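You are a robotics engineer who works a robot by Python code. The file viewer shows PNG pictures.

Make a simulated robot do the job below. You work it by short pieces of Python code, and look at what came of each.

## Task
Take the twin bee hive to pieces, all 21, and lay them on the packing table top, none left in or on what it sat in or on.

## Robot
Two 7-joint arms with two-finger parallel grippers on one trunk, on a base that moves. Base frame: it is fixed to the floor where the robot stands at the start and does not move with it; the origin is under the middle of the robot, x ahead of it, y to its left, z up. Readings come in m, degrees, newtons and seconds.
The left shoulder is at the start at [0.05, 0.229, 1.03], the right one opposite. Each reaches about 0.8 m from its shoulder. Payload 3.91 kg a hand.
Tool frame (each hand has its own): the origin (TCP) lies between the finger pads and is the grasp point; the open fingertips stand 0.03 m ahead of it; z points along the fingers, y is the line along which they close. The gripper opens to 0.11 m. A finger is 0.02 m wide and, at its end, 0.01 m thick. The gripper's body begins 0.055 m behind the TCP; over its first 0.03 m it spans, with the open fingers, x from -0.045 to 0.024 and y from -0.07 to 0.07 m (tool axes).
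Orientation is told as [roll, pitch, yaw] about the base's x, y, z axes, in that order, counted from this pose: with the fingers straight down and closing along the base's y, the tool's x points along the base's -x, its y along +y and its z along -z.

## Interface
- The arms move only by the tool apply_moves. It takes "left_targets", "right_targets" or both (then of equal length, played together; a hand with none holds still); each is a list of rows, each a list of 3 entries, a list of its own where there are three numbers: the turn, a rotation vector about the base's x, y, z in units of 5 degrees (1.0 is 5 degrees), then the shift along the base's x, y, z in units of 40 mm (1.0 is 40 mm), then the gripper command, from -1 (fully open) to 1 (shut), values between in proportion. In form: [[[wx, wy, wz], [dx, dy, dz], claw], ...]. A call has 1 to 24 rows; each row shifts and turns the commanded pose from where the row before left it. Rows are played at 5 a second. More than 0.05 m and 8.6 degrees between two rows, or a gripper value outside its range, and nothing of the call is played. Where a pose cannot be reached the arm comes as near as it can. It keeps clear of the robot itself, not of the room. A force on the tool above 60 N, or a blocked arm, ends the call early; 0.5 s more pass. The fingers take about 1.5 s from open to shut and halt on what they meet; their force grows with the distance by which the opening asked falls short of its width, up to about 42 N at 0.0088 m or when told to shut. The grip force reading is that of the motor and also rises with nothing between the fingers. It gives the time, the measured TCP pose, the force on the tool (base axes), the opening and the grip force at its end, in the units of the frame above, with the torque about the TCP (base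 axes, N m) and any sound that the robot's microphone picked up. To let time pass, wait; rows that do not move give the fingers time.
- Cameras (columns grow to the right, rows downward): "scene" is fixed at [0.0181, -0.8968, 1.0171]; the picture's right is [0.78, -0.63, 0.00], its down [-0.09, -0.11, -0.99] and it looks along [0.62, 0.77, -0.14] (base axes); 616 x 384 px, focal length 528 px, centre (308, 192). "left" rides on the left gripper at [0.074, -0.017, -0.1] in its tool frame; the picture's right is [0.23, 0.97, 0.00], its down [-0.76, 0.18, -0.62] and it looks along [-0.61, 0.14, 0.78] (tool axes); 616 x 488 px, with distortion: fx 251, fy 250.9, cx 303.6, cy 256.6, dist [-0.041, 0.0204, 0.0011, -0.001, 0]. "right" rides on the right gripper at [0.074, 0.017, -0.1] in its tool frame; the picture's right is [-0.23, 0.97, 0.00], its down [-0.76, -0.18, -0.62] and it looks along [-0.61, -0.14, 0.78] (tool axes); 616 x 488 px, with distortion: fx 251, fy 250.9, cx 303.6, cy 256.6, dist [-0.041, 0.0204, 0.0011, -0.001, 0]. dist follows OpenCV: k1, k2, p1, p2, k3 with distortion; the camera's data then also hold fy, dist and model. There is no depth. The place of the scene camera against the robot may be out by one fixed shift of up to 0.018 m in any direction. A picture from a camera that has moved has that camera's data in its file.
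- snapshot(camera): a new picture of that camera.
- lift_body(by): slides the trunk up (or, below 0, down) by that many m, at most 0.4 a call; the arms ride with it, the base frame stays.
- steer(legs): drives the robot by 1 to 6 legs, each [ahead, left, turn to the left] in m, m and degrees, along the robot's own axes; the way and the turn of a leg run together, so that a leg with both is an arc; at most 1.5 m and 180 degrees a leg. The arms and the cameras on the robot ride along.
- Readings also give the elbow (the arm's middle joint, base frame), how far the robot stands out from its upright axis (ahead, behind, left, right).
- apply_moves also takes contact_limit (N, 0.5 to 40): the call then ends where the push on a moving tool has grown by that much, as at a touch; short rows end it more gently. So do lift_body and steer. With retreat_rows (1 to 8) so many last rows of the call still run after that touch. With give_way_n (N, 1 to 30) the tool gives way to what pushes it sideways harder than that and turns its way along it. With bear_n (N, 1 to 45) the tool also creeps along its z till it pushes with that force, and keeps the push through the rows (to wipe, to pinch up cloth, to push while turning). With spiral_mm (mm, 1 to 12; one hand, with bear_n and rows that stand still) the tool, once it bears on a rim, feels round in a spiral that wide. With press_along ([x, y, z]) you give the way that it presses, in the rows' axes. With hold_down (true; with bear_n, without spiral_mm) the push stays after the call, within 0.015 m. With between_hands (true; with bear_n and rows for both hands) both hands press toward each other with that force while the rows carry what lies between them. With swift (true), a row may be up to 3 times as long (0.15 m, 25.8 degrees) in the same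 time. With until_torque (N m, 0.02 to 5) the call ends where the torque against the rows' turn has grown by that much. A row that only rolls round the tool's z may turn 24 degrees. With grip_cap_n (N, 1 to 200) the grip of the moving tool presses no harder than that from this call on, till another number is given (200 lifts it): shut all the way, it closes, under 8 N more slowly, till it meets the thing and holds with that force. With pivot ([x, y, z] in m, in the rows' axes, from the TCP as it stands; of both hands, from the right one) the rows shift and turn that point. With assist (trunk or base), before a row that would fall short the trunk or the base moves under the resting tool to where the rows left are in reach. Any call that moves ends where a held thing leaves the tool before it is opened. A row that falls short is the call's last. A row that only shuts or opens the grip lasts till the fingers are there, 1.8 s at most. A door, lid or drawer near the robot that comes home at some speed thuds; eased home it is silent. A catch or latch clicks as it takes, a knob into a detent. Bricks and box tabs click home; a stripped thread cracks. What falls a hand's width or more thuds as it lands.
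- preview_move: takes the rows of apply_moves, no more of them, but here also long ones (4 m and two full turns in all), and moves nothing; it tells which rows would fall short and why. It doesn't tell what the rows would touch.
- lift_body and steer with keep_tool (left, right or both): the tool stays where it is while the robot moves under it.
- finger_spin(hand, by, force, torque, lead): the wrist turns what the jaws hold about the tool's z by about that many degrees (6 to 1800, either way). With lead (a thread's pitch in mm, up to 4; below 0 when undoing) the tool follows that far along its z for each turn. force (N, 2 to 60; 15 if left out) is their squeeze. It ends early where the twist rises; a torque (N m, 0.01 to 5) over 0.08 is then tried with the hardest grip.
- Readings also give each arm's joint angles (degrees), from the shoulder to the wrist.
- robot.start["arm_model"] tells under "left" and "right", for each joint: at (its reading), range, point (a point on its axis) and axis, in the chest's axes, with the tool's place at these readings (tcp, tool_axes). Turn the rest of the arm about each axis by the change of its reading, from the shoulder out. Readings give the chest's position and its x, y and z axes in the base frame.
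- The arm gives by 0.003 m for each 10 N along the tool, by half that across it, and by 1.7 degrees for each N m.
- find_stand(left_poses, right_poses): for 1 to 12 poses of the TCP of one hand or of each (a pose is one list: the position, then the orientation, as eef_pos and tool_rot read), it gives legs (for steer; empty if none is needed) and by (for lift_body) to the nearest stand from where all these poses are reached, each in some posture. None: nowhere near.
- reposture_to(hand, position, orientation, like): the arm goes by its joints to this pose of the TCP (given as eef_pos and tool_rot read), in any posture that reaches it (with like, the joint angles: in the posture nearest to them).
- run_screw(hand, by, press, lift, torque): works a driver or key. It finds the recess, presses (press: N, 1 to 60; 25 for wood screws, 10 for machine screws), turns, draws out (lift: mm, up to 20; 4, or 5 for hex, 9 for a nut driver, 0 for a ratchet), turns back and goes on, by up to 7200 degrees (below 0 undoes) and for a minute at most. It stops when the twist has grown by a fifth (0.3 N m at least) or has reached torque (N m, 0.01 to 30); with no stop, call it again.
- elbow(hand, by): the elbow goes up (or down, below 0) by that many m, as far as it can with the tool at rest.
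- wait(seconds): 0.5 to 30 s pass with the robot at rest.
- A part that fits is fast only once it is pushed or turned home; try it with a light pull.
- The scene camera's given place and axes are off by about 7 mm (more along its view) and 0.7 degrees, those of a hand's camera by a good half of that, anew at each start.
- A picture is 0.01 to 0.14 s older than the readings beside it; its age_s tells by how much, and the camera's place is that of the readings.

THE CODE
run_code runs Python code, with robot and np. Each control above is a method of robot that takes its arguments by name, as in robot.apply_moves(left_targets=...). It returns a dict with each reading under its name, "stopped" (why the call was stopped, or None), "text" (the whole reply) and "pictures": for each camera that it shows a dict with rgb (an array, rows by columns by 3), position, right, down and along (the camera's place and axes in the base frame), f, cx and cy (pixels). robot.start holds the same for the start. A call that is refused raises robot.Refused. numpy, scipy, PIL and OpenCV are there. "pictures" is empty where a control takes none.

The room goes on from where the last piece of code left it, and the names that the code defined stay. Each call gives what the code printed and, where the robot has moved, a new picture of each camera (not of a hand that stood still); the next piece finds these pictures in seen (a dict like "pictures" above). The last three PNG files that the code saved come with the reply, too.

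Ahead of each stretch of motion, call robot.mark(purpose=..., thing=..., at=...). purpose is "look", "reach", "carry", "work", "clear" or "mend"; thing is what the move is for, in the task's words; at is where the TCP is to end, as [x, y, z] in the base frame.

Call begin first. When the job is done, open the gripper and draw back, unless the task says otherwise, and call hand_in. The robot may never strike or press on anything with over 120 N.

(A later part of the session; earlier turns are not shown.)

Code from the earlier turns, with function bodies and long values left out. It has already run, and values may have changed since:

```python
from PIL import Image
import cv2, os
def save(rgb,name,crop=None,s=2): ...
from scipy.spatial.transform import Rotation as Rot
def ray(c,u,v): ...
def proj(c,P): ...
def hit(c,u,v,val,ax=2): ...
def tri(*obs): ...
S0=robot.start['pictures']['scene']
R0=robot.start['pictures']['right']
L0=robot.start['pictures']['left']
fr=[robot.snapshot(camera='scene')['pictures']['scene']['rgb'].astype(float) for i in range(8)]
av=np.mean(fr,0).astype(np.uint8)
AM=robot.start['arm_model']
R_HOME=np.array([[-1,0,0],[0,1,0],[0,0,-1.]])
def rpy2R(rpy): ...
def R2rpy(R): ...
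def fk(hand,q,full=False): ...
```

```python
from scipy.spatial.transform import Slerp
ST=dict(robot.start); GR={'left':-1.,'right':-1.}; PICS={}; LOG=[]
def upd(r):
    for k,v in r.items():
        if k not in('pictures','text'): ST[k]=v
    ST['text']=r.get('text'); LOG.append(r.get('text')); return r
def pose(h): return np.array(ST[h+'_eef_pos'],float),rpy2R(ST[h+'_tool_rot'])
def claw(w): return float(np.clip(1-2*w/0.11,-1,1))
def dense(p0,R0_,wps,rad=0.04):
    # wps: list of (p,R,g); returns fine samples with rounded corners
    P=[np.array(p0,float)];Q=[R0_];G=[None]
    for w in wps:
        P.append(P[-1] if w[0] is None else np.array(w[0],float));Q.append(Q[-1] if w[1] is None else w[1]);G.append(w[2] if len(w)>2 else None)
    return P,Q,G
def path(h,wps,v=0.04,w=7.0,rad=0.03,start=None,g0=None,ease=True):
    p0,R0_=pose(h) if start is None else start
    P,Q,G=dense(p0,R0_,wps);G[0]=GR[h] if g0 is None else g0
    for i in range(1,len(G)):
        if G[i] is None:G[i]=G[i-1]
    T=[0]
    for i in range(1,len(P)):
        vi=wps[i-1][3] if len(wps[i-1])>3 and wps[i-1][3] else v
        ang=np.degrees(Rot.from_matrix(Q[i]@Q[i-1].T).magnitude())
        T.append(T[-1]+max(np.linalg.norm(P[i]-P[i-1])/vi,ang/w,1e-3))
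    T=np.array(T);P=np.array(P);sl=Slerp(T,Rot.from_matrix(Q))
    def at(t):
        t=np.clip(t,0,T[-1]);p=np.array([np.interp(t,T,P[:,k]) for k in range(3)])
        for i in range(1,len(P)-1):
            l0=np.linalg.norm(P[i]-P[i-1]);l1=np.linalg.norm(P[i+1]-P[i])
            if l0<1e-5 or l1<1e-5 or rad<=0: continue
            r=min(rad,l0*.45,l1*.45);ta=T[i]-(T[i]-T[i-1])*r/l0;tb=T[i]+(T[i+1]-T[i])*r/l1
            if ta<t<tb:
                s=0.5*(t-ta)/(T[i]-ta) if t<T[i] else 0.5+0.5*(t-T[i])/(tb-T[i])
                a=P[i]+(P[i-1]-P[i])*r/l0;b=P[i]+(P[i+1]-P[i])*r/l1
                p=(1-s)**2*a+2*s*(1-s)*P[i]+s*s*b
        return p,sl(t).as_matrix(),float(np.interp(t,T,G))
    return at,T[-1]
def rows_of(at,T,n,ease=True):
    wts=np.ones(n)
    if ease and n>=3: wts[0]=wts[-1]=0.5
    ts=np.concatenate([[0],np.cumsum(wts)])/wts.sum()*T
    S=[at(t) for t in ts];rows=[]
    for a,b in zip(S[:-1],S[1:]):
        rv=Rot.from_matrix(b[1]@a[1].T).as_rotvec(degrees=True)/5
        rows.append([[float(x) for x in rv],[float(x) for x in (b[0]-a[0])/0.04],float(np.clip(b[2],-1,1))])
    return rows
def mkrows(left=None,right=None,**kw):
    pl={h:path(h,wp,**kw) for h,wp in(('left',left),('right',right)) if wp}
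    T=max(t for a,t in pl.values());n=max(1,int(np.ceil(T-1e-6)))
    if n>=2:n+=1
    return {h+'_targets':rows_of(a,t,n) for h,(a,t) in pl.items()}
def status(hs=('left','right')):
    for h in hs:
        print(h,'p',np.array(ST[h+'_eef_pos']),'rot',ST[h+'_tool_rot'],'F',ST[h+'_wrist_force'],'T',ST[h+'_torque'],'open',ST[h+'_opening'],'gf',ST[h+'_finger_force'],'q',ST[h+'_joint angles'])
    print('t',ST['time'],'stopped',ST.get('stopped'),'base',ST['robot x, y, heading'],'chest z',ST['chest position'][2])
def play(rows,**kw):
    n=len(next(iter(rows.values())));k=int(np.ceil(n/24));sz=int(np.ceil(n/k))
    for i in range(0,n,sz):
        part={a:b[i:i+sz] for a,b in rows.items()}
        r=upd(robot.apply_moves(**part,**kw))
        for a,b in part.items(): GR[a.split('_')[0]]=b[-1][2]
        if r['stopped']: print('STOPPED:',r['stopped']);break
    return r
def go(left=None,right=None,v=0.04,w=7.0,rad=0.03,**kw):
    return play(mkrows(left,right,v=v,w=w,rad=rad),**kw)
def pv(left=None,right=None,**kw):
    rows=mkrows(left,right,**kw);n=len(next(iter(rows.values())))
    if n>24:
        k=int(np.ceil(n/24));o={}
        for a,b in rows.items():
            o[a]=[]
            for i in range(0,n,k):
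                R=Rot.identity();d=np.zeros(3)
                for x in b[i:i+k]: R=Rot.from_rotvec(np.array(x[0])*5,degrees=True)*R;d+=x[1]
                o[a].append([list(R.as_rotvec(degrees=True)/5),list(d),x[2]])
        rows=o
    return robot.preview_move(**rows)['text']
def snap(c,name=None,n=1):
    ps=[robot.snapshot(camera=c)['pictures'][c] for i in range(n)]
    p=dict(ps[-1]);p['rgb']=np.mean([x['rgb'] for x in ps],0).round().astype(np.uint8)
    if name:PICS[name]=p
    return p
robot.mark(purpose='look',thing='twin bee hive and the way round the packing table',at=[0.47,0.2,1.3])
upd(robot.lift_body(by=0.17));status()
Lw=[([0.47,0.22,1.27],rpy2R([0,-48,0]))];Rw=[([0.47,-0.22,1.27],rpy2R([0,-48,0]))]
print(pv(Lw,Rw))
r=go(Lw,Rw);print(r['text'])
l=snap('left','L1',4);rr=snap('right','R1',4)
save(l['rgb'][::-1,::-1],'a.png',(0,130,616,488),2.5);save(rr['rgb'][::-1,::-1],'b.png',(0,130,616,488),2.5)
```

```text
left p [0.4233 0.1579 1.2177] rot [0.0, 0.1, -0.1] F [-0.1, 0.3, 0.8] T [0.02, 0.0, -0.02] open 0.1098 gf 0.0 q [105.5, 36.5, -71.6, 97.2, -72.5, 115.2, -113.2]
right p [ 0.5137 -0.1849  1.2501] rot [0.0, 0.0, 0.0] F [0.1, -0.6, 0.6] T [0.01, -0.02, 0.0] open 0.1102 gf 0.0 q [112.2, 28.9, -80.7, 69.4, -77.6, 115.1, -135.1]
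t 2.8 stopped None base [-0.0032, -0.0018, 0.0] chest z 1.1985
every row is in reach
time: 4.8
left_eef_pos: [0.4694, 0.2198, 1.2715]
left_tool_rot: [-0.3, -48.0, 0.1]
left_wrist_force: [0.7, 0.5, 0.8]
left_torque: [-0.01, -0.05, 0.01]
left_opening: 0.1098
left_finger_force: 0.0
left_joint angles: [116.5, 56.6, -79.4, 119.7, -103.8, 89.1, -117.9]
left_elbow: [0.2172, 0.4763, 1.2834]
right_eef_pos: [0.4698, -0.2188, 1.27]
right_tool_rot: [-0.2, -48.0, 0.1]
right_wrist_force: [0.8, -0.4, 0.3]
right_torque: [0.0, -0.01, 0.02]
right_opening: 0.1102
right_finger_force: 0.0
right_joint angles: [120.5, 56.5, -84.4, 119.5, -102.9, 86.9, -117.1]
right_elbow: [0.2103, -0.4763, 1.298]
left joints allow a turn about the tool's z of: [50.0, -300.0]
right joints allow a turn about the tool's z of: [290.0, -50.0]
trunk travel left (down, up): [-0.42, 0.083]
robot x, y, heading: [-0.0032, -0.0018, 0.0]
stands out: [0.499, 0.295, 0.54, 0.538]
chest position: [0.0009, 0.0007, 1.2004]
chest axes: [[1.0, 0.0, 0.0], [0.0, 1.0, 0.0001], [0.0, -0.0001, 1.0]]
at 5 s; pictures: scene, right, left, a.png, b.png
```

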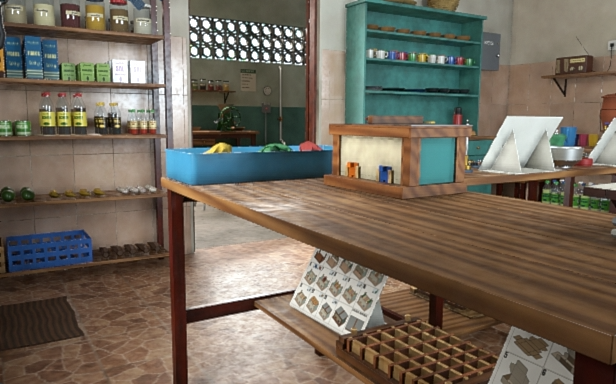

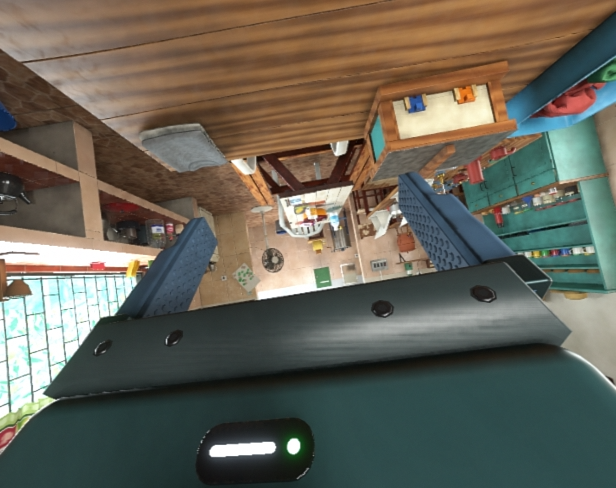

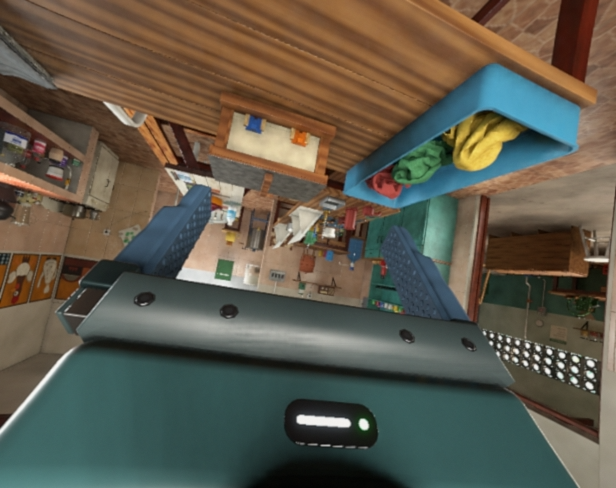

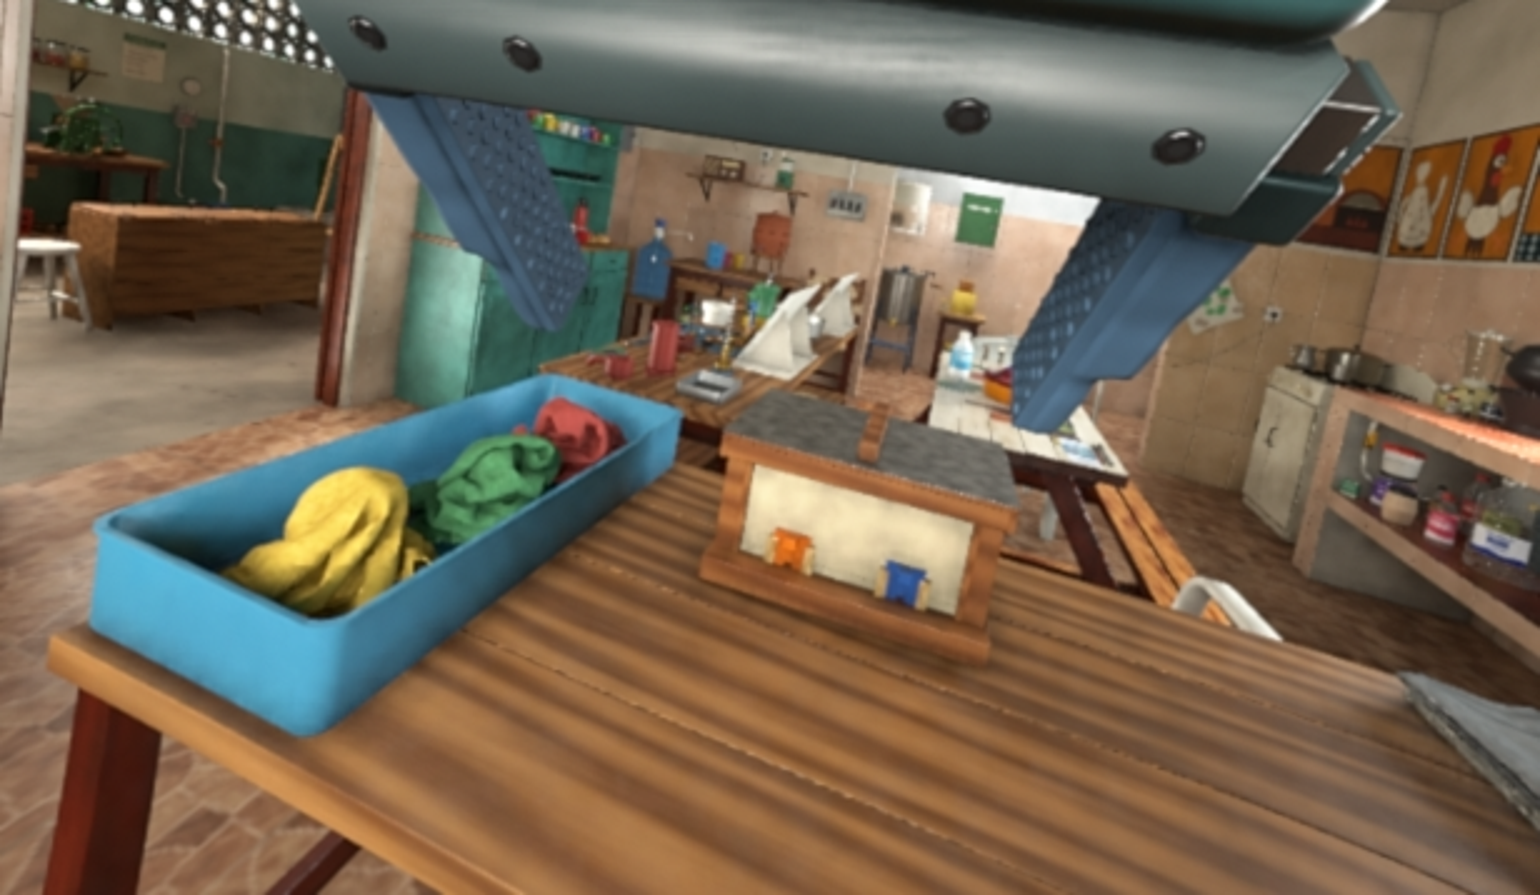

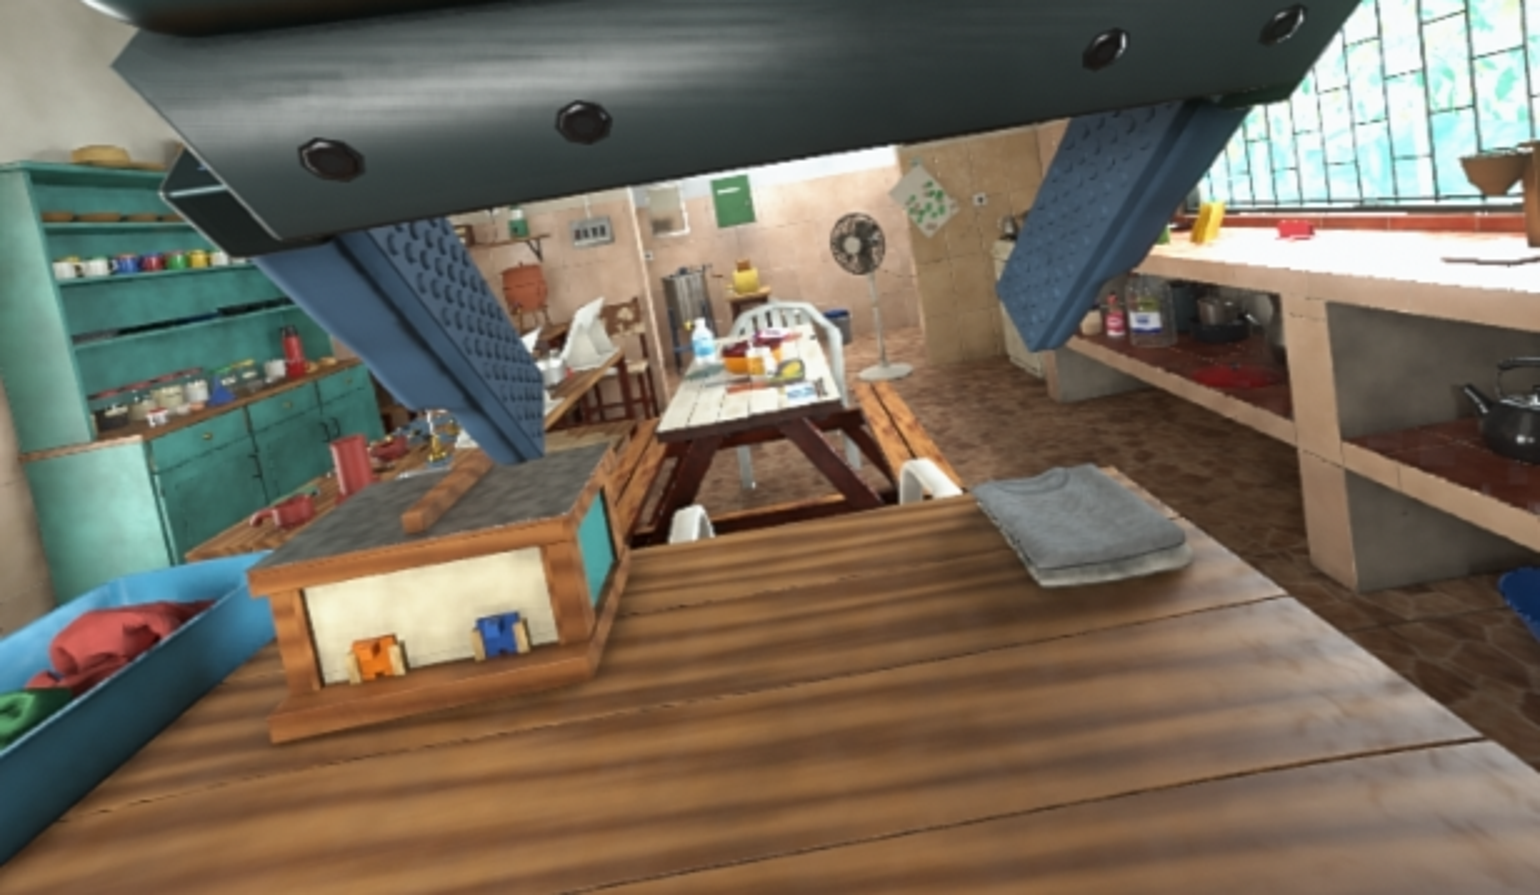

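```python
def uv(X,Y,x0=0,y0=130,s=2.5): return 616-(x0+X/s),488-(y0+Y/s)
L1=PICS['L1'];R1=PICS['R1']
def t2(a,b): return tri((L1,*uv(*a)),(R1,*uv(*b)))
print('base FL bottom',t2((700,577),(272,742)))
print('base FR bottom',t2((987,663),(591,679)))
print('roof FL top',t2((722,433),(248,571)))
print('roof FR top',t2((1018,507),(572,514)))
print('roof BR top',t2((1004,447),(614,443)))
print('handle front top',t2((869,443),(412,513)))
print('chair',t2((1198,578),(915,460)))
print('picnic corner R',t2((1127,475),(840,401)))
print('other table corner',t2((542,365),(187,553)))
print('shirt',t2((1400,673),(975,487)))
def ortho(c,z,x0,x1,y0,y1,res=0.002,yaw=0,org=(0,0),grid=0.1):
    # picture up = +x', picture left = +y' in a frame turned by yaw about org
    xs=np.arange(x1,x0,-res);ys=np.arange(y1,y0,-res)
    X,Y=np.meshgrid(xs,ys,indexing='ij');ca,sa=np.cos(np.radians(yaw)),np.sin(np.radians(yaw))
    P=np.stack([org[0]+ca*X-sa*Y,org[1]+sa*X+ca*Y,np.full_like(X,z)],-1).reshape(-1,3)
    U=proj(c,P).reshape(X.shape+(2,)).astype(np.float32)-0.5
    D=P-c['position'];dz=D@c['along'];bad=((dz<=0.01)|(np.linalg.norm(D,axis=1)>dz*2.2)).reshape(X.shape);U[bad]=-10
    im=cv2.remap(np.ascontiguousarray(c['rgb']),U[...,0],U[...,1],cv2.INTER_CUBIC)
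    if grid:
        for g in np.arange(np.ceil(x0/grid)*grid,x1,grid):
            r_=int(round((x1-g)/res))
            if 0<=r_<im.shape[0]: im[r_,::4]=255;cv2.putText(im,'%.2f'%g,(2,r_-2),0,0.4,(255,255,0),1)
        for g in np.arange(np.ceil(y0/grid)*grid,y1,grid):
            c_=int(round((y1-g)/res))
            if 0<=c_<im.shape[1]: im[::4,c_]=255;cv2.putText(im,'%.2f'%g,(c_+2,12),0,0.4,(255,255,0),1)
    return im
Image.fromarray(np.vstack([ortho(L1,0.81,0.45,1.6,-0.9,1.0),ortho(R1,0.81,0.45,1.6,-0.9,1.0)])).save('a.png')
Image.fromarray(np.hstack([ortho(L1,0.0,0.5,4,-2,2.5,0.007,grid=0.5),ortho(R1,0.0,0.5,4,-2,2.5,0.007,grid=0.5)])).save('b.png')
```

```text
base FL bottom (array([1.0651, 0.333 , 0.8157]), [0.0053, 0.0053])
base FR bottom (array([ 1.0366, -0.0102,  0.816 ]), [0.0093, 0.0093])
roof FL top (array([1.0978, 0.3422, 0.9911]), [0.0031, 0.0031])
roof FR top (array([ 1.0753, -0.017 ,  0.9874]), [0.0071, 0.0071])
roof BR top (array([ 1.2876, -0.0426,  0.9895]), [0.0055, 0.0055])
handle front top (array([1.0969, 0.1617, 1.0183]), [0.0051, 0.0051])
chair (array([ 1.8387, -0.6648,  0.6094]), [0.0105, 0.0105])
picnic corner R (array([ 1.9659, -0.5236,  0.7656]), [0.0157, 0.0157])
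other table corner (array([1.8133, 0.9667, 0.7789]), [0.0045, 0.0045])
shirt (array([ 1.2186, -0.5584,  0.8281]), [0.0079, 0.0079])
at 5 s; pictures: a.png, b.png
```

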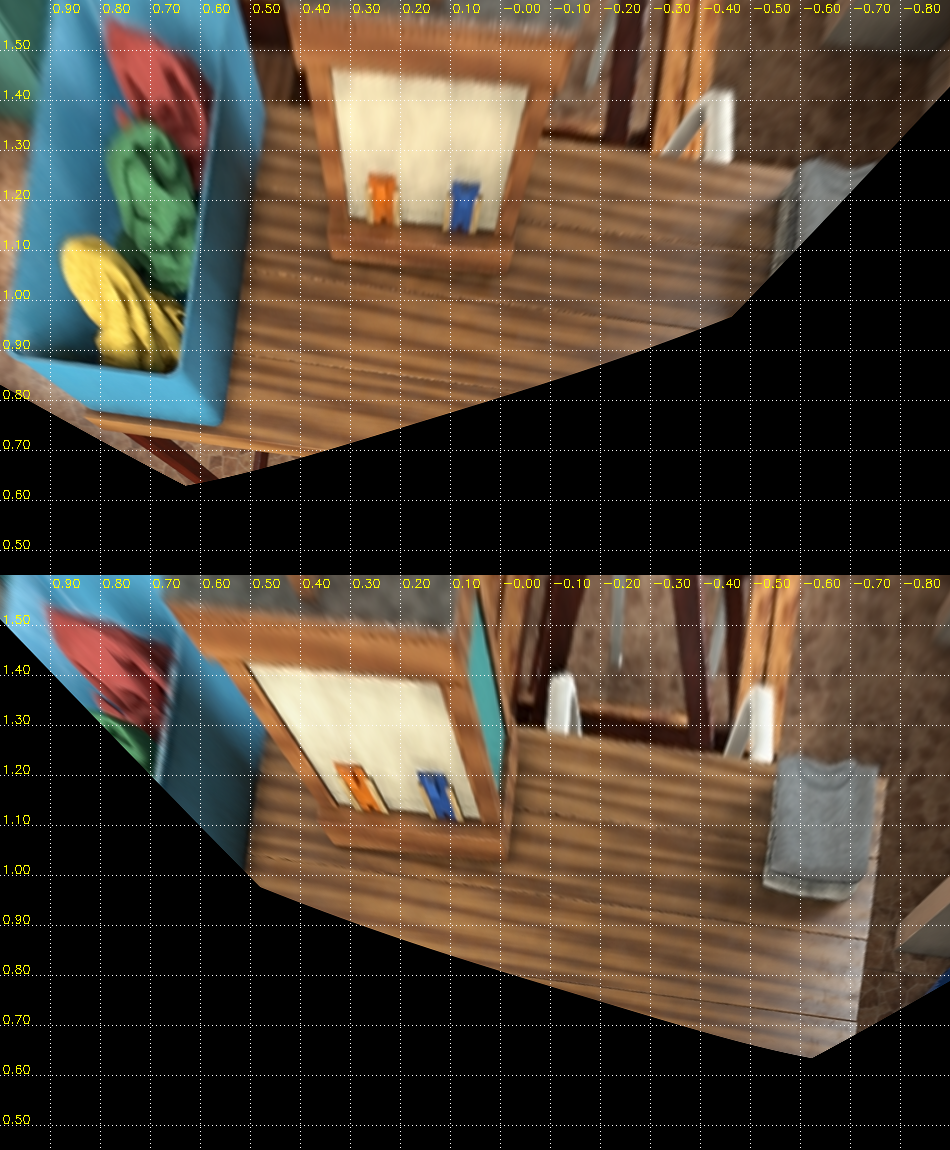

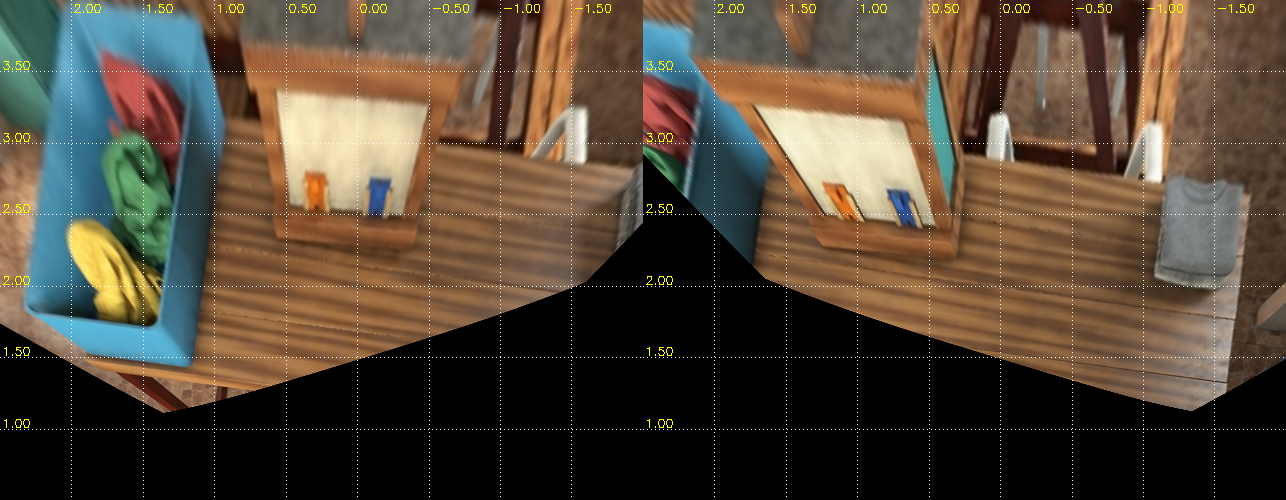

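```python
TH=-7.4;O=np.array([0.664,0.217,0.])
RT=Rot.from_euler('z',TH,degrees=True).as_matrix()
def T2B(p): return O+RT@np.array(p,float)
def B2T(p): return RT.T@(np.array(p,float)-O)
print('leg L',B2T(hit(L0,616-410/2,488-565/2,0)),'leg R',B2T(hit(L0,616-1072/2,488-810/2,0)),B2T(hit(R0,616-835/2,488-712/2,0)))
for z in (0.2,0.25,0.3,0.35,0.4):
    print(z,'scene',B2T(hit(S0,255,302,z)),B2T(hit(S0,335,359,z)),'L0',B2T(hit(L0,616-445/2,488-395/2,z)),B2T(hit(L0,616-1160/2,488-603/2,z)))
save(L0['rgb'][::-1,::-1],'a.png',(180,150,616,420),3.4)
save(S0['rgb'],'b.png',(140,230,440,384),5)
```

```text
leg L [0.0555 0.5986 0.    ] leg R [ 0.0621 -0.8924  0.    ] [ 0.0281 -0.8923  0.    ]
0.2 scene [0.4744 0.8616 0.2   ] [0.4643 0.2146 0.2   ] L0 [0.4581 0.691  0.2   ] [ 0.4476 -0.9837  0.2   ]
0.25 scene [0.4149 0.7362 0.25  ] [0.4055 0.1287 0.25  ] L0 [0.4181 0.6485 0.25  ] [ 0.4081 -0.938   0.25  ]
0.3 scene [0.3555 0.6108 0.3   ] [0.3467 0.0429 0.3   ] L0 [0.3781 0.606  0.3   ] [ 0.3687 -0.8923  0.3   ]
0.35 scene [0.296  0.4854 0.35  ] [ 0.2878 -0.0429  0.35  ] L0 [0.3382 0.5635 0.35  ] [ 0.3293 -0.8466  0.35  ]
0.4 scene [0.2366 0.36   0.4   ] [ 0.229  -0.1287  0.4   ] L0 [0.2982 0.5209 0.4   ] [ 0.2898 -0.8009  0.4   ]
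at 5 s; pictures: a.png, b.png
```

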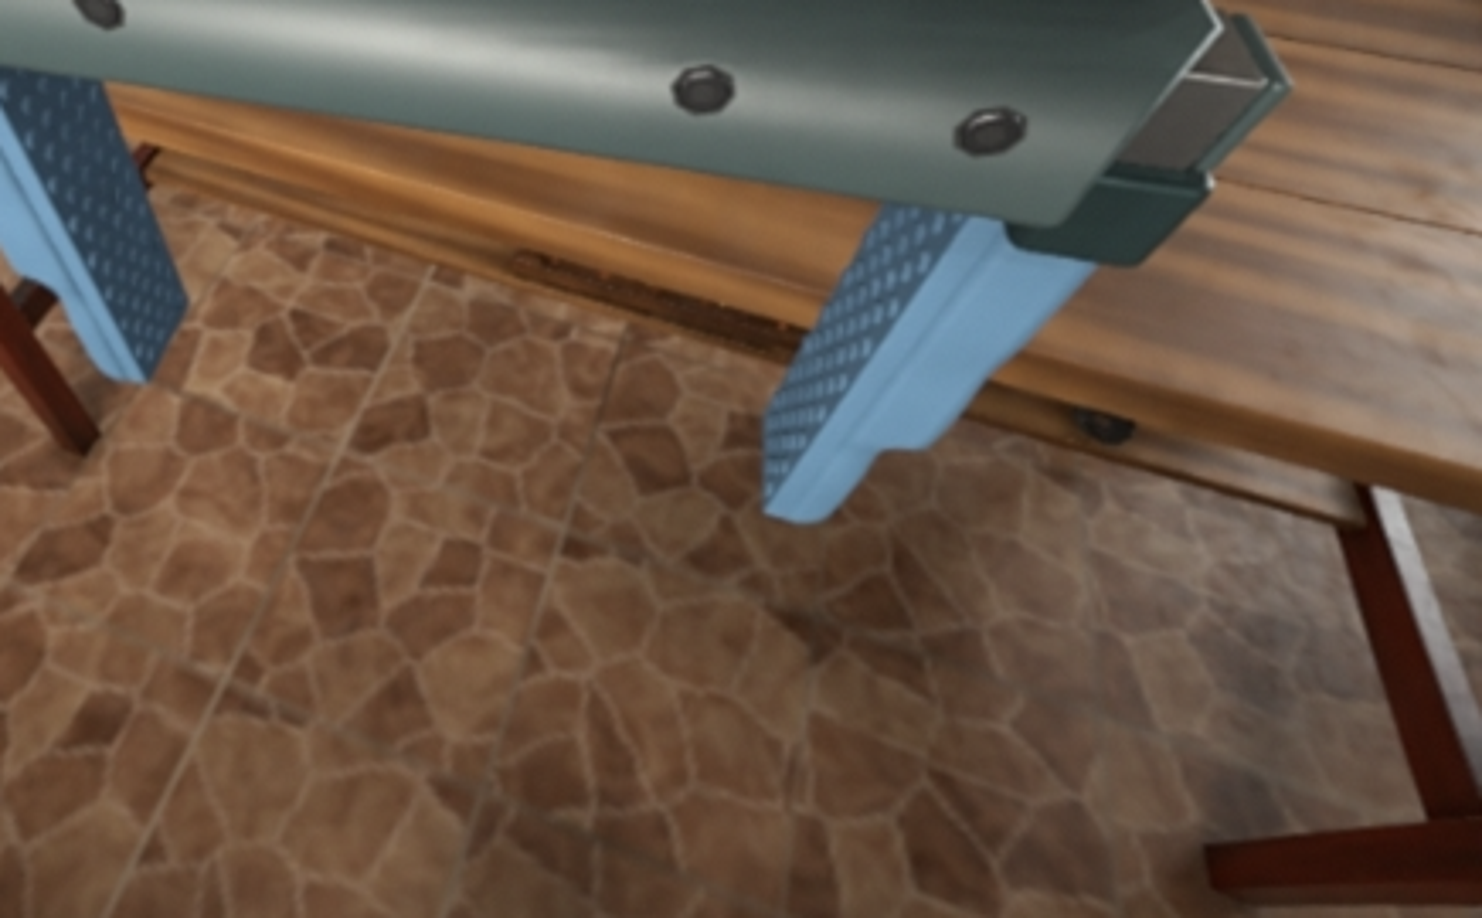

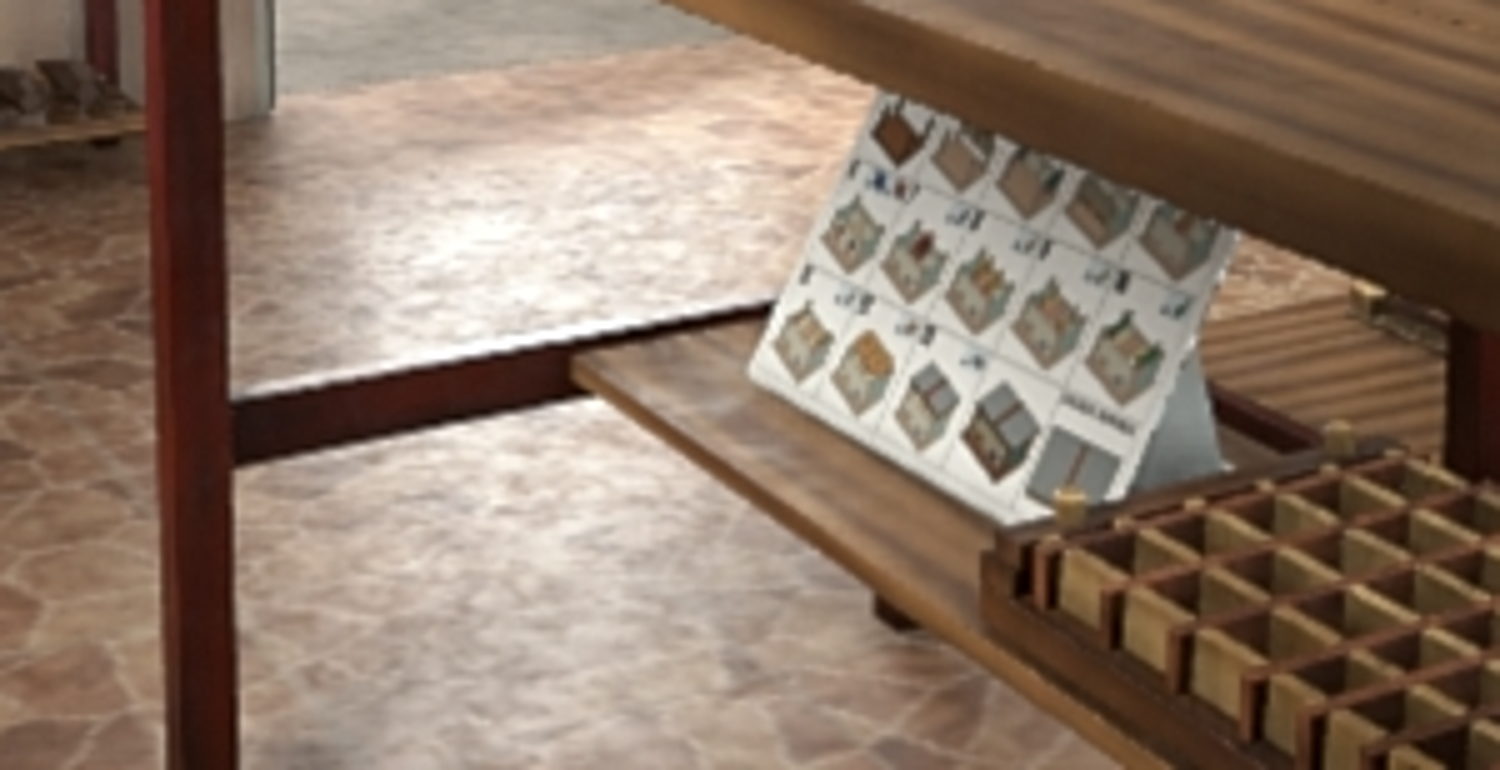

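```python
def base_T():
    x,y,h=ST['robot x, y, heading'];p=B2T([x,y,0]);return np.array([p[0],p[1],h-TH])
def leg_to(u,v,hd,frm=None):
    # one leg (arc, constant body twist) from the present stand to table-frame (u,v,heading)
    b=base_T() if frm is None else frm
    a=np.radians(b[2]);d=np.array([u-b[0],v-b[1]]);d=np.array([np.cos(a)*d[0]+np.sin(a)*d[1],-np.sin(a)*d[0]+np.cos(a)*d[1]])
    t=np.radians(hd-b[2])
    if abs(t)>1e-4:
        V=np.array([[np.sin(t),-(1-np.cos(t))],[1-np.cos(t),np.sin(t)]])/t;d=np.linalg.solve(V,d)
    return [float(d[0]),float(d[1]),float(hd-b[2])]
lg=leg_to(-0.30,0.0,0);print(base_T(),lg)
robot.mark(purpose='reach',thing='twin bee hive roof',at=list(T2B([0.17,-0.22,1.27])))
r=upd(robot.steer(legs=[lg]));print(r['text']);print(base_T())
l=snap('left','L2',4);rr=snap('right','R2',4);s=snap('scene','S2',2)
save(l['rgb'][::-1,::-1],'a.png',(150,250,550,488),3.5);save(rr['rgb'][::-1,::-1],'b.png',(50,250,450,488),3.5)
save(s['rgb'],'c.png',None,2)
```

```text
[-0.6335 -0.3029  7.4   ] [0.35255993653611617, 0.2809548186560135, -7.4]
time: 8.2
left_eef_pos: [0.8544, 0.4196, 1.2711]
left_tool_rot: [-0.4, -47.9, -6.7]
left_wrist_force: [-0.7, 0.2, -0.1]
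left_torque: [0.02, 0.02, 0.02]
left_opening: 0.1098
left_finger_force: 0.0
left_joint angles: [116.5, 56.6, -79.4, 119.6, -103.7, 89.1, -117.9]
left_elbow: [0.632, 0.7058, 1.2866]
right_eef_pos: [0.8019, -0.0168, 1.2699]
right_tool_rot: [0.0, -47.8, -6.8]
right_wrist_force: [-0.2, -0.9, -0.5]
right_torque: [-0.04, 0.03, -0.03]
right_opening: 0.1102
right_finger_force: 0.0
right_joint angles: [120.5, 56.4, -84.4, 119.4, -102.7, 87.0, -117.2]
right_elbow: [0.5136, -0.2415, 1.296]
trunk travel left (down, up): [-0.42, 0.083]
robot x, y, heading: [0.3586, 0.2567, -7.1]
stands out: [0.5, 0.295, 0.541, 0.538]
chest position: [0.3609, 0.257, 1.1996]
chest axes: [[0.9927, -0.1209, -0.0001], [0.1209, 0.9927, -0.0002], [0.0002, 0.0001, 1.0]]
[-0.308  0.     0.3  ]
at 8 s; pictures: scene, right, left, a.png, b.png, c.png
```

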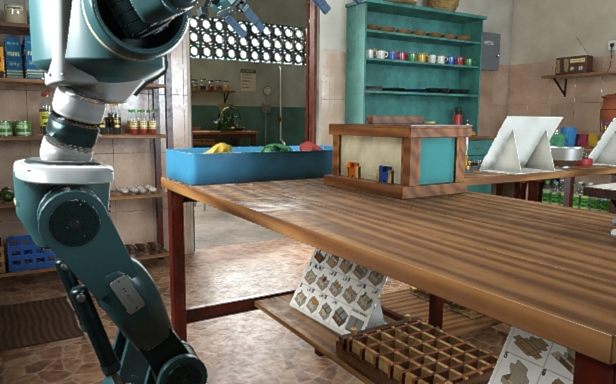

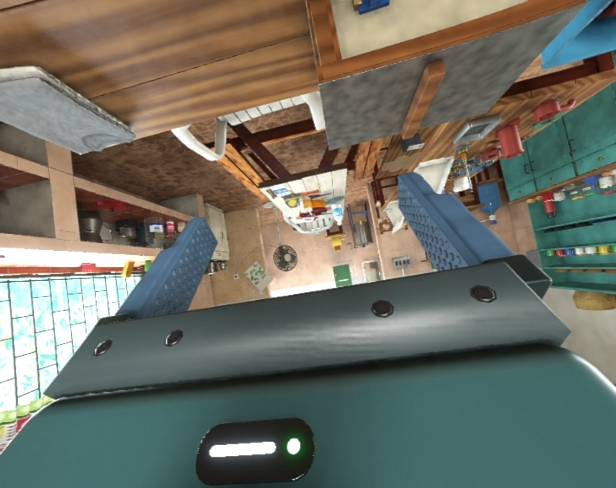

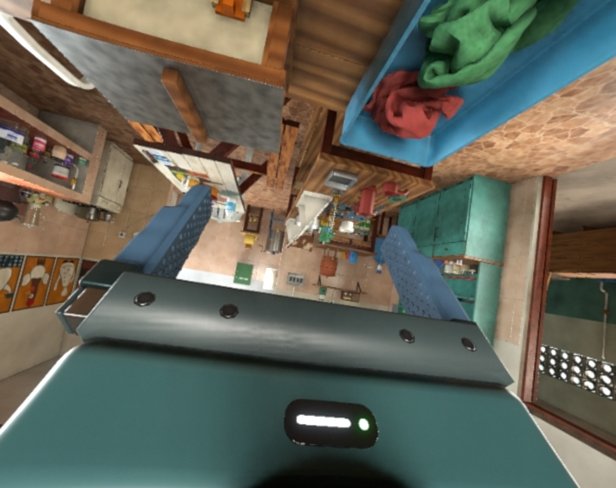

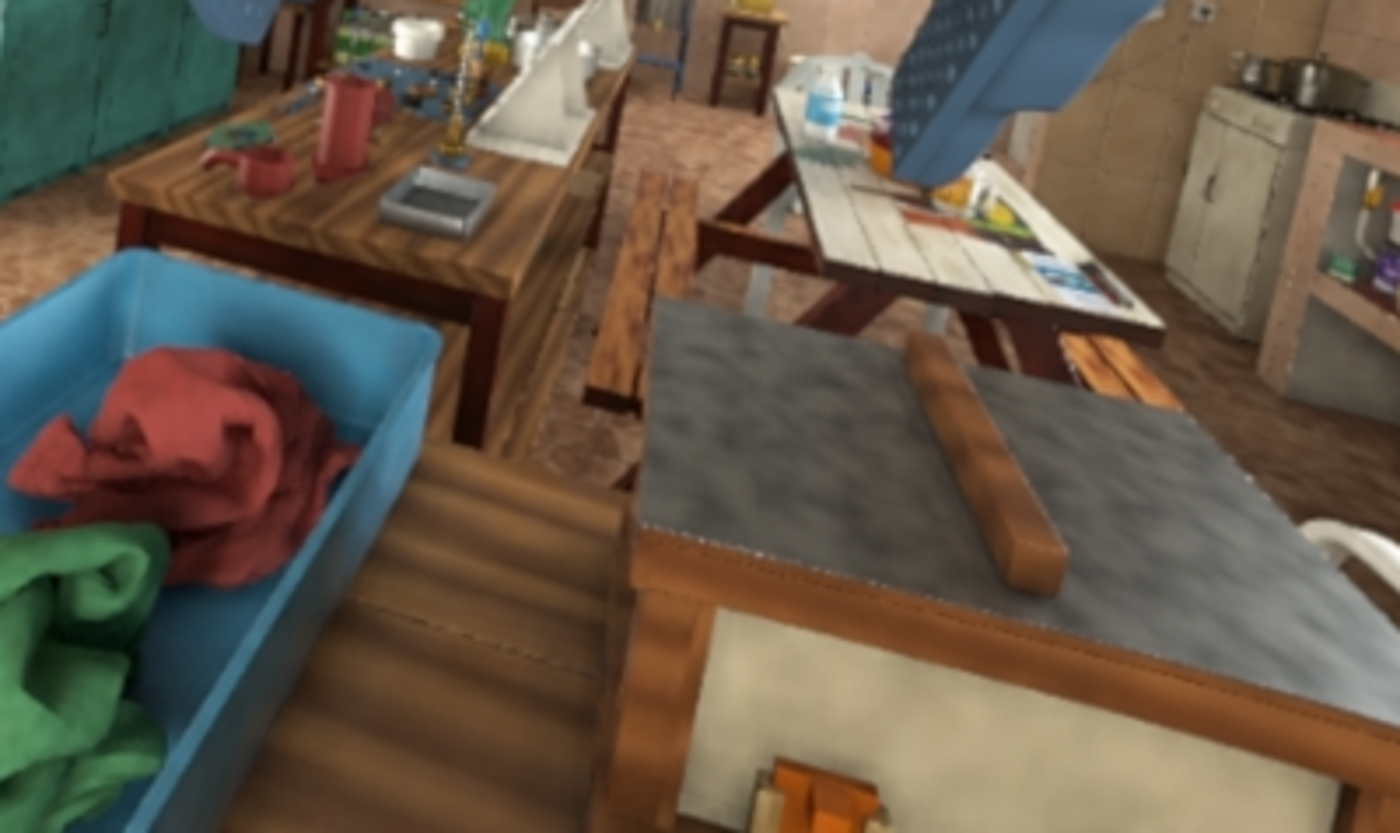

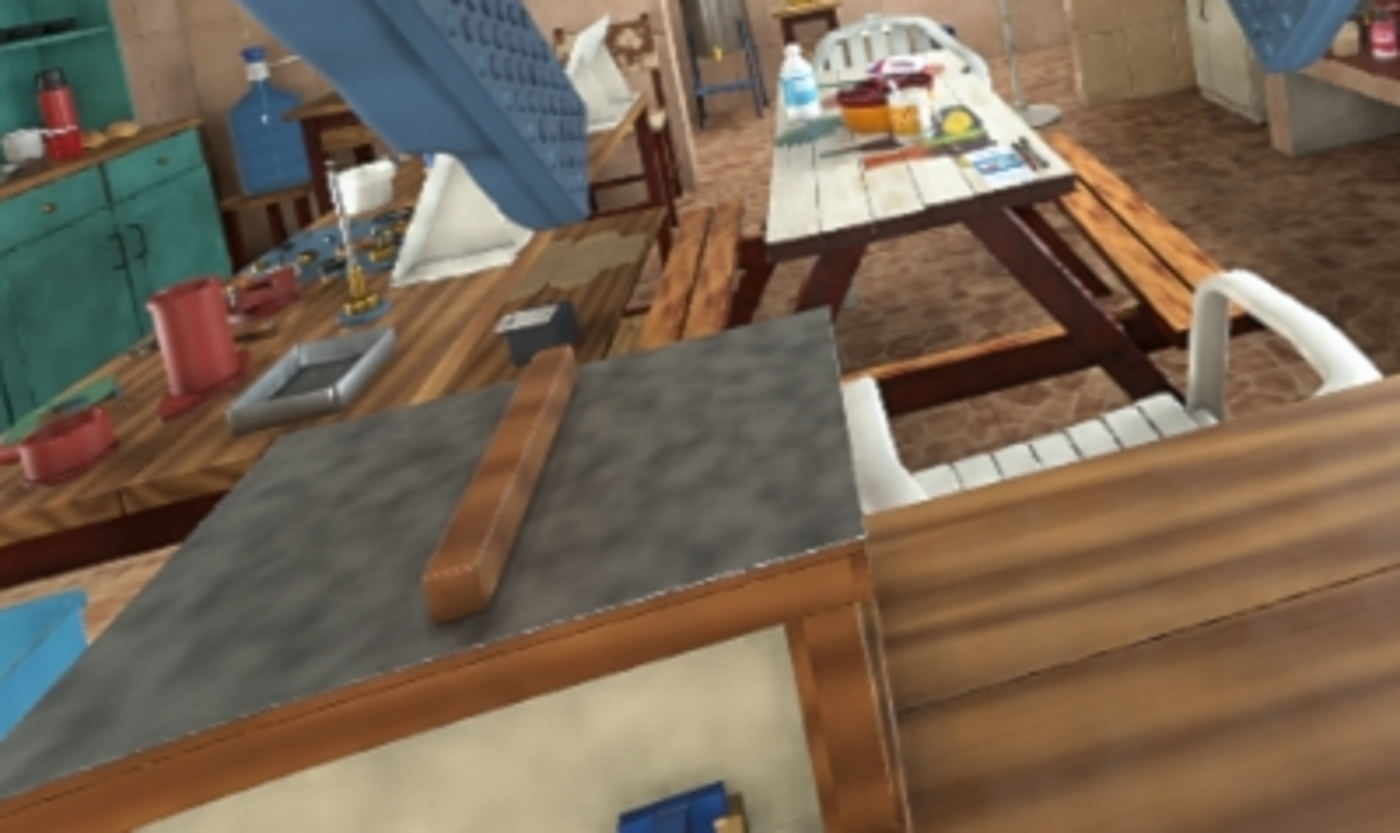

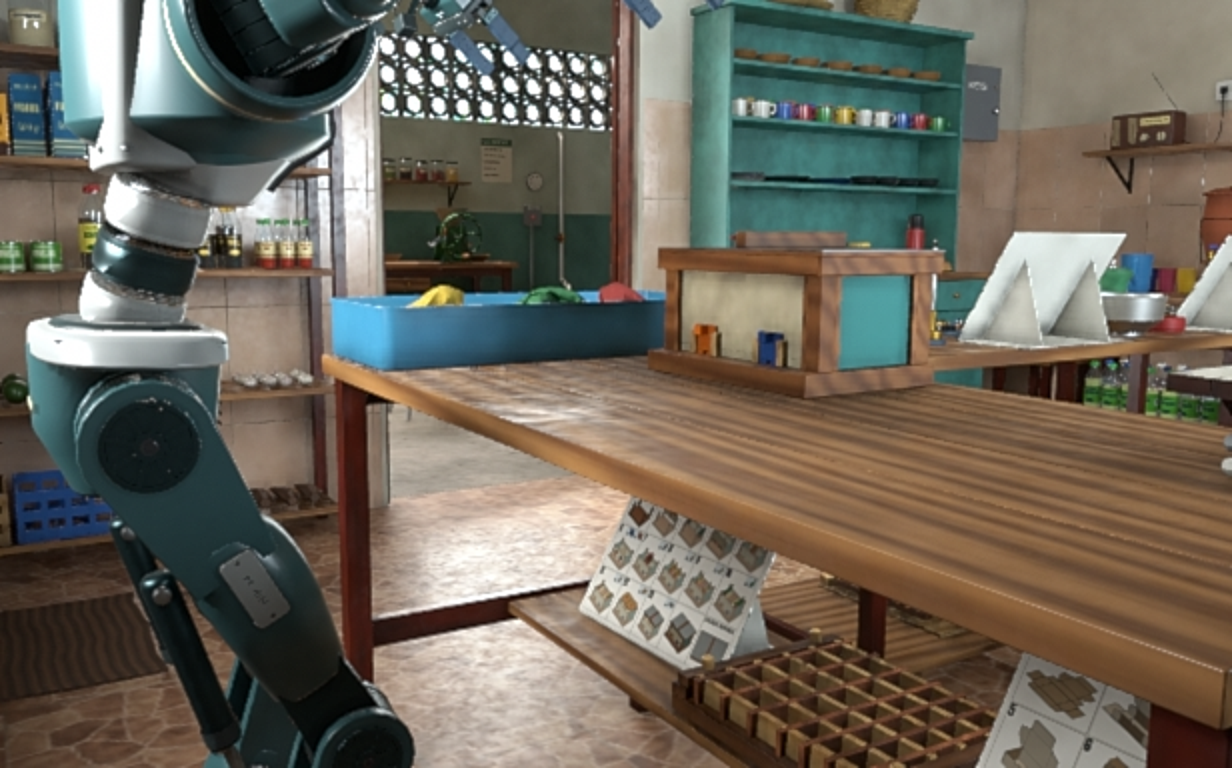

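```python
S2=PICS['S2'];L2=PICS['L2'];R2=PICS['R2']
def camT(c):
    d=dict(c);d['position']=B2T(c['position'])
    for k in('right','down','along'):d[k]=RT.T@np.array(c[k])
    return d
s=camT(S2)
for nm,(X,Y) in dict(ringfront=(228,350),ringback=(27,345),hipfront=(218,410),hipc=(150,447),thigh1=(262,515),thigh2=(300,550),thigh3=(343,660),knee=(413,745),chest=(335,140),chestlow=(268,190),waist=(210,210)).items():
    print(nm,[ (hit(s,X/2,Y/2,v,1)-[base_T()[0],0,0]).round(3) for v in(0,-0.06,-0.1)])
l=camT(L2);r=camT(R2)
def t3(a,b): return tri((l,*uv(*a,150,250,3.5)),(r,*uv(*b,50,250,3.5)))
print('handle front top L',t3((1014,540),(423,576)),'R',t3((1067,551),(476,562)))
print('handle front bot L',t3((1006,585),(433,622)),'R',t3((1058,598),(486,607)))
print('handle back top L',t3((910,333),(537,352)),'R',t3((941,337),(570,345)))
print('roof BL',t3((655,296),(281,436)))
print('FL',hit(l,*uv(638,526,150,250,3.5),0.988),'BL',hit(l,*uv(655,296,150,250,3.5),0.988),'FR',hit(r,*uv(864,538,50,250,3.5),0.988),'BR',hit(r,*uv(829,306,50,250,3.5),0.988))
Image.fromarray(np.vstack([ortho(l,0.81,0.3,0.8,-0.95,0.6,0.0012),ortho(r,0.81,0.3,0.8,-0.95,0.6,0.0012)])).save('a.png')
```

```text
ringfront [array([0.043, 0.   , 0.892]), array([ 0.031, -0.06 ,  0.898]), array([ 0.023, -0.1  ,  0.903])]
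ringback [array([-0.147,  0.   ,  0.908]), array([-0.149, -0.06 ,  0.913]), array([-0.15 , -0.1  ,  0.917])]
hipfront [array([0.029, 0.   , 0.827]), array([ 0.018, -0.06 ,  0.837]), array([ 0.011, -0.1  ,  0.843])]
hipc [array([-0.041,  0.   ,  0.794]), array([-0.049, -0.06 ,  0.805]), array([-0.054, -0.1  ,  0.813])]
thigh1 [array([0.07 , 0.   , 0.705]), array([ 0.057, -0.06 ,  0.72 ]), array([ 0.048, -0.1  ,  0.731])]
thigh2 [array([0.11 , 0.   , 0.658]), array([ 0.095, -0.06 ,  0.676]), array([ 0.085, -0.1  ,  0.688])]
thigh3 [array([0.155, 0.   , 0.516]), array([ 0.137, -0.06 ,  0.541]), array([ 0.126, -0.1  ,  0.558])]
knee [array([0.238, 0.   , 0.386]), array([ 0.217, -0.06 ,  0.418]), array([ 0.202, -0.1  ,  0.439])]
chest [array([0.168, 0.   , 1.12 ]), array([ 0.15 , -0.06 ,  1.115]), array([ 0.138, -0.1  ,  1.111])]
chestlow [array([0.093, 0.   , 1.063]), array([ 0.078, -0.06 ,  1.061]), array([ 0.069, -0.1  ,  1.06 ])]
waist [array([0.032, 0.   , 1.041]), array([ 0.021, -0.06 ,  1.04 ]), array([ 0.013, -0.1  ,  1.039])]
handle front top L (array([0.4439, 0.017 , 1.0139]), [0.0055, 0.0055]) R (array([ 0.444 , -0.0059,  1.0147]), [0.006, 0.006])
handle front bot L (array([0.4426, 0.0165, 0.9926]), [0.0055, 0.0055]) R (array([ 0.443 , -0.0062,  0.9928]), [0.0056, 0.0056])
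handle back top L (array([0.638 , 0.0213, 1.0133]), [0.0047, 0.0047]) R (array([0.6402, 0.0004, 1.0132]), [0.0058, 0.0058])
roof BL (array([0.6471, 0.1927, 0.9919]), [0.0054, 0.0054])
FL [0.4308 0.1854 0.988 ] BL [0.6682 0.1924 0.988 ] FR [ 0.4219 -0.1786  0.988 ] BR [ 0.6515 -0.1731  0.988 ]
at 8 s; pictures: a.png
```

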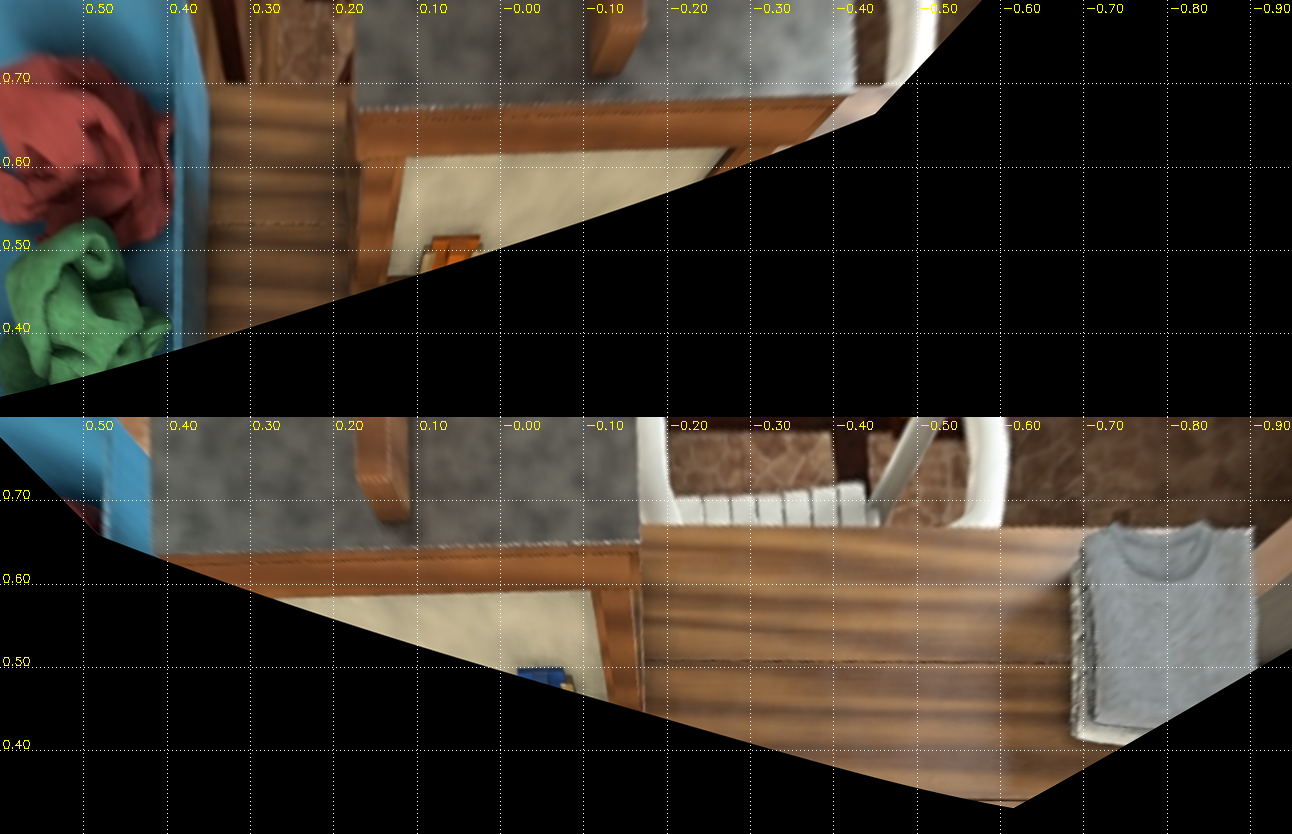

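```python
_snap=snap
def snap(c,name=None,n=1):
    p=_snap(c,None,n)
    if c!='scene': p['tcp'],p['Rt']=pose(c);p['open']=ST[c+'_opening']
    p['cam']=c
    if name:PICS[name]=p
    return p
for nm,c in(('L2','left'),('R2','right')):
    PICS[nm]['tcp'],PICS[nm]['Rt']=pose(c);PICS[nm]['cam']=c
    p=PICS[nm];print(c,p['Rt'].T@(p['position']-p['tcp']),[p['Rt'].T@p[k] for k in('right','down','along')])
ims=[]
for nm,c in((L0,'left'),(R0,'right')):
    P0=np.array(robot.start[c+'_eef_pos']);Rr=rpy2R(robot.start[c+'_tool_rot']);row=[]
    for sy in(-1,1):
        pts=np.array([[x,sy*y,0.03] for x in(-.01,.01) for y in(.055,.065)]+[[x,sy*0.055,0.0] for x in(-.01,.01)])
        U=proj(nm,P0+pts@Rr.T);print(c,sy,U.round(1).tolist())
        cx,cy=U[:4].mean(0).round().astype(int);x0,y0=cx-25,cy-20
        im=cv2.resize(nm['rgb'][y0:y0+50,x0:x0+50],None,fx=10,fy=10,interpolation=cv2.INTER_CUBIC)
        for u_,v_ in U: cv2.circle(im,(int((u_-x0)*10),int((v_-y0)*10)),3,(255,0,0),-1)
        cv2.putText(im,f'{x0},{y0}',(5,15),0,0.5,(255,255,0),1);row.append(im)
    ims.append(np.hstack(row))
Image.fromarray(np.vstack(ims)).save('a.png')
```

```text
left [ 0.0732 -0.0175 -0.1018] [array([ 0.2265,  0.974 , -0.0007]), array([-0.761 ,  0.1766, -0.6242]), array([-0.6078,  0.142 ,  0.7813])]
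right [ 0.0723  0.0166 -0.0998] [array([-0.2284,  0.9735,  0.0025]), array([-0.7613, -0.177 , -0.6238]), array([-0.6069, -0.1443,  0.7815])]
left -1 [[210.3, 212.7], [192.9, 209.3], [210.6, 180.8], [191.6, 176.8], [192.6, 242.2], [190.9, 206.7]]
left 1 [[383.8, 247.2], [397.8, 250.0], [397.6, 221.3], [412.5, 224.6], [397.0, 279.2], [414.7, 251.6]]
right -1 [[227.2, 249.1], [213.2, 251.8], [213.7, 223.3], [198.8, 226.6], [214.4, 281.2], [197.2, 253.8]]
right 1 [[400.2, 215.5], [417.5, 212.2], [400.3, 184.0], [419.1, 180.1], [418.3, 245.2], [420.4, 210.2]]
at 8 s; pictures: a.png
```

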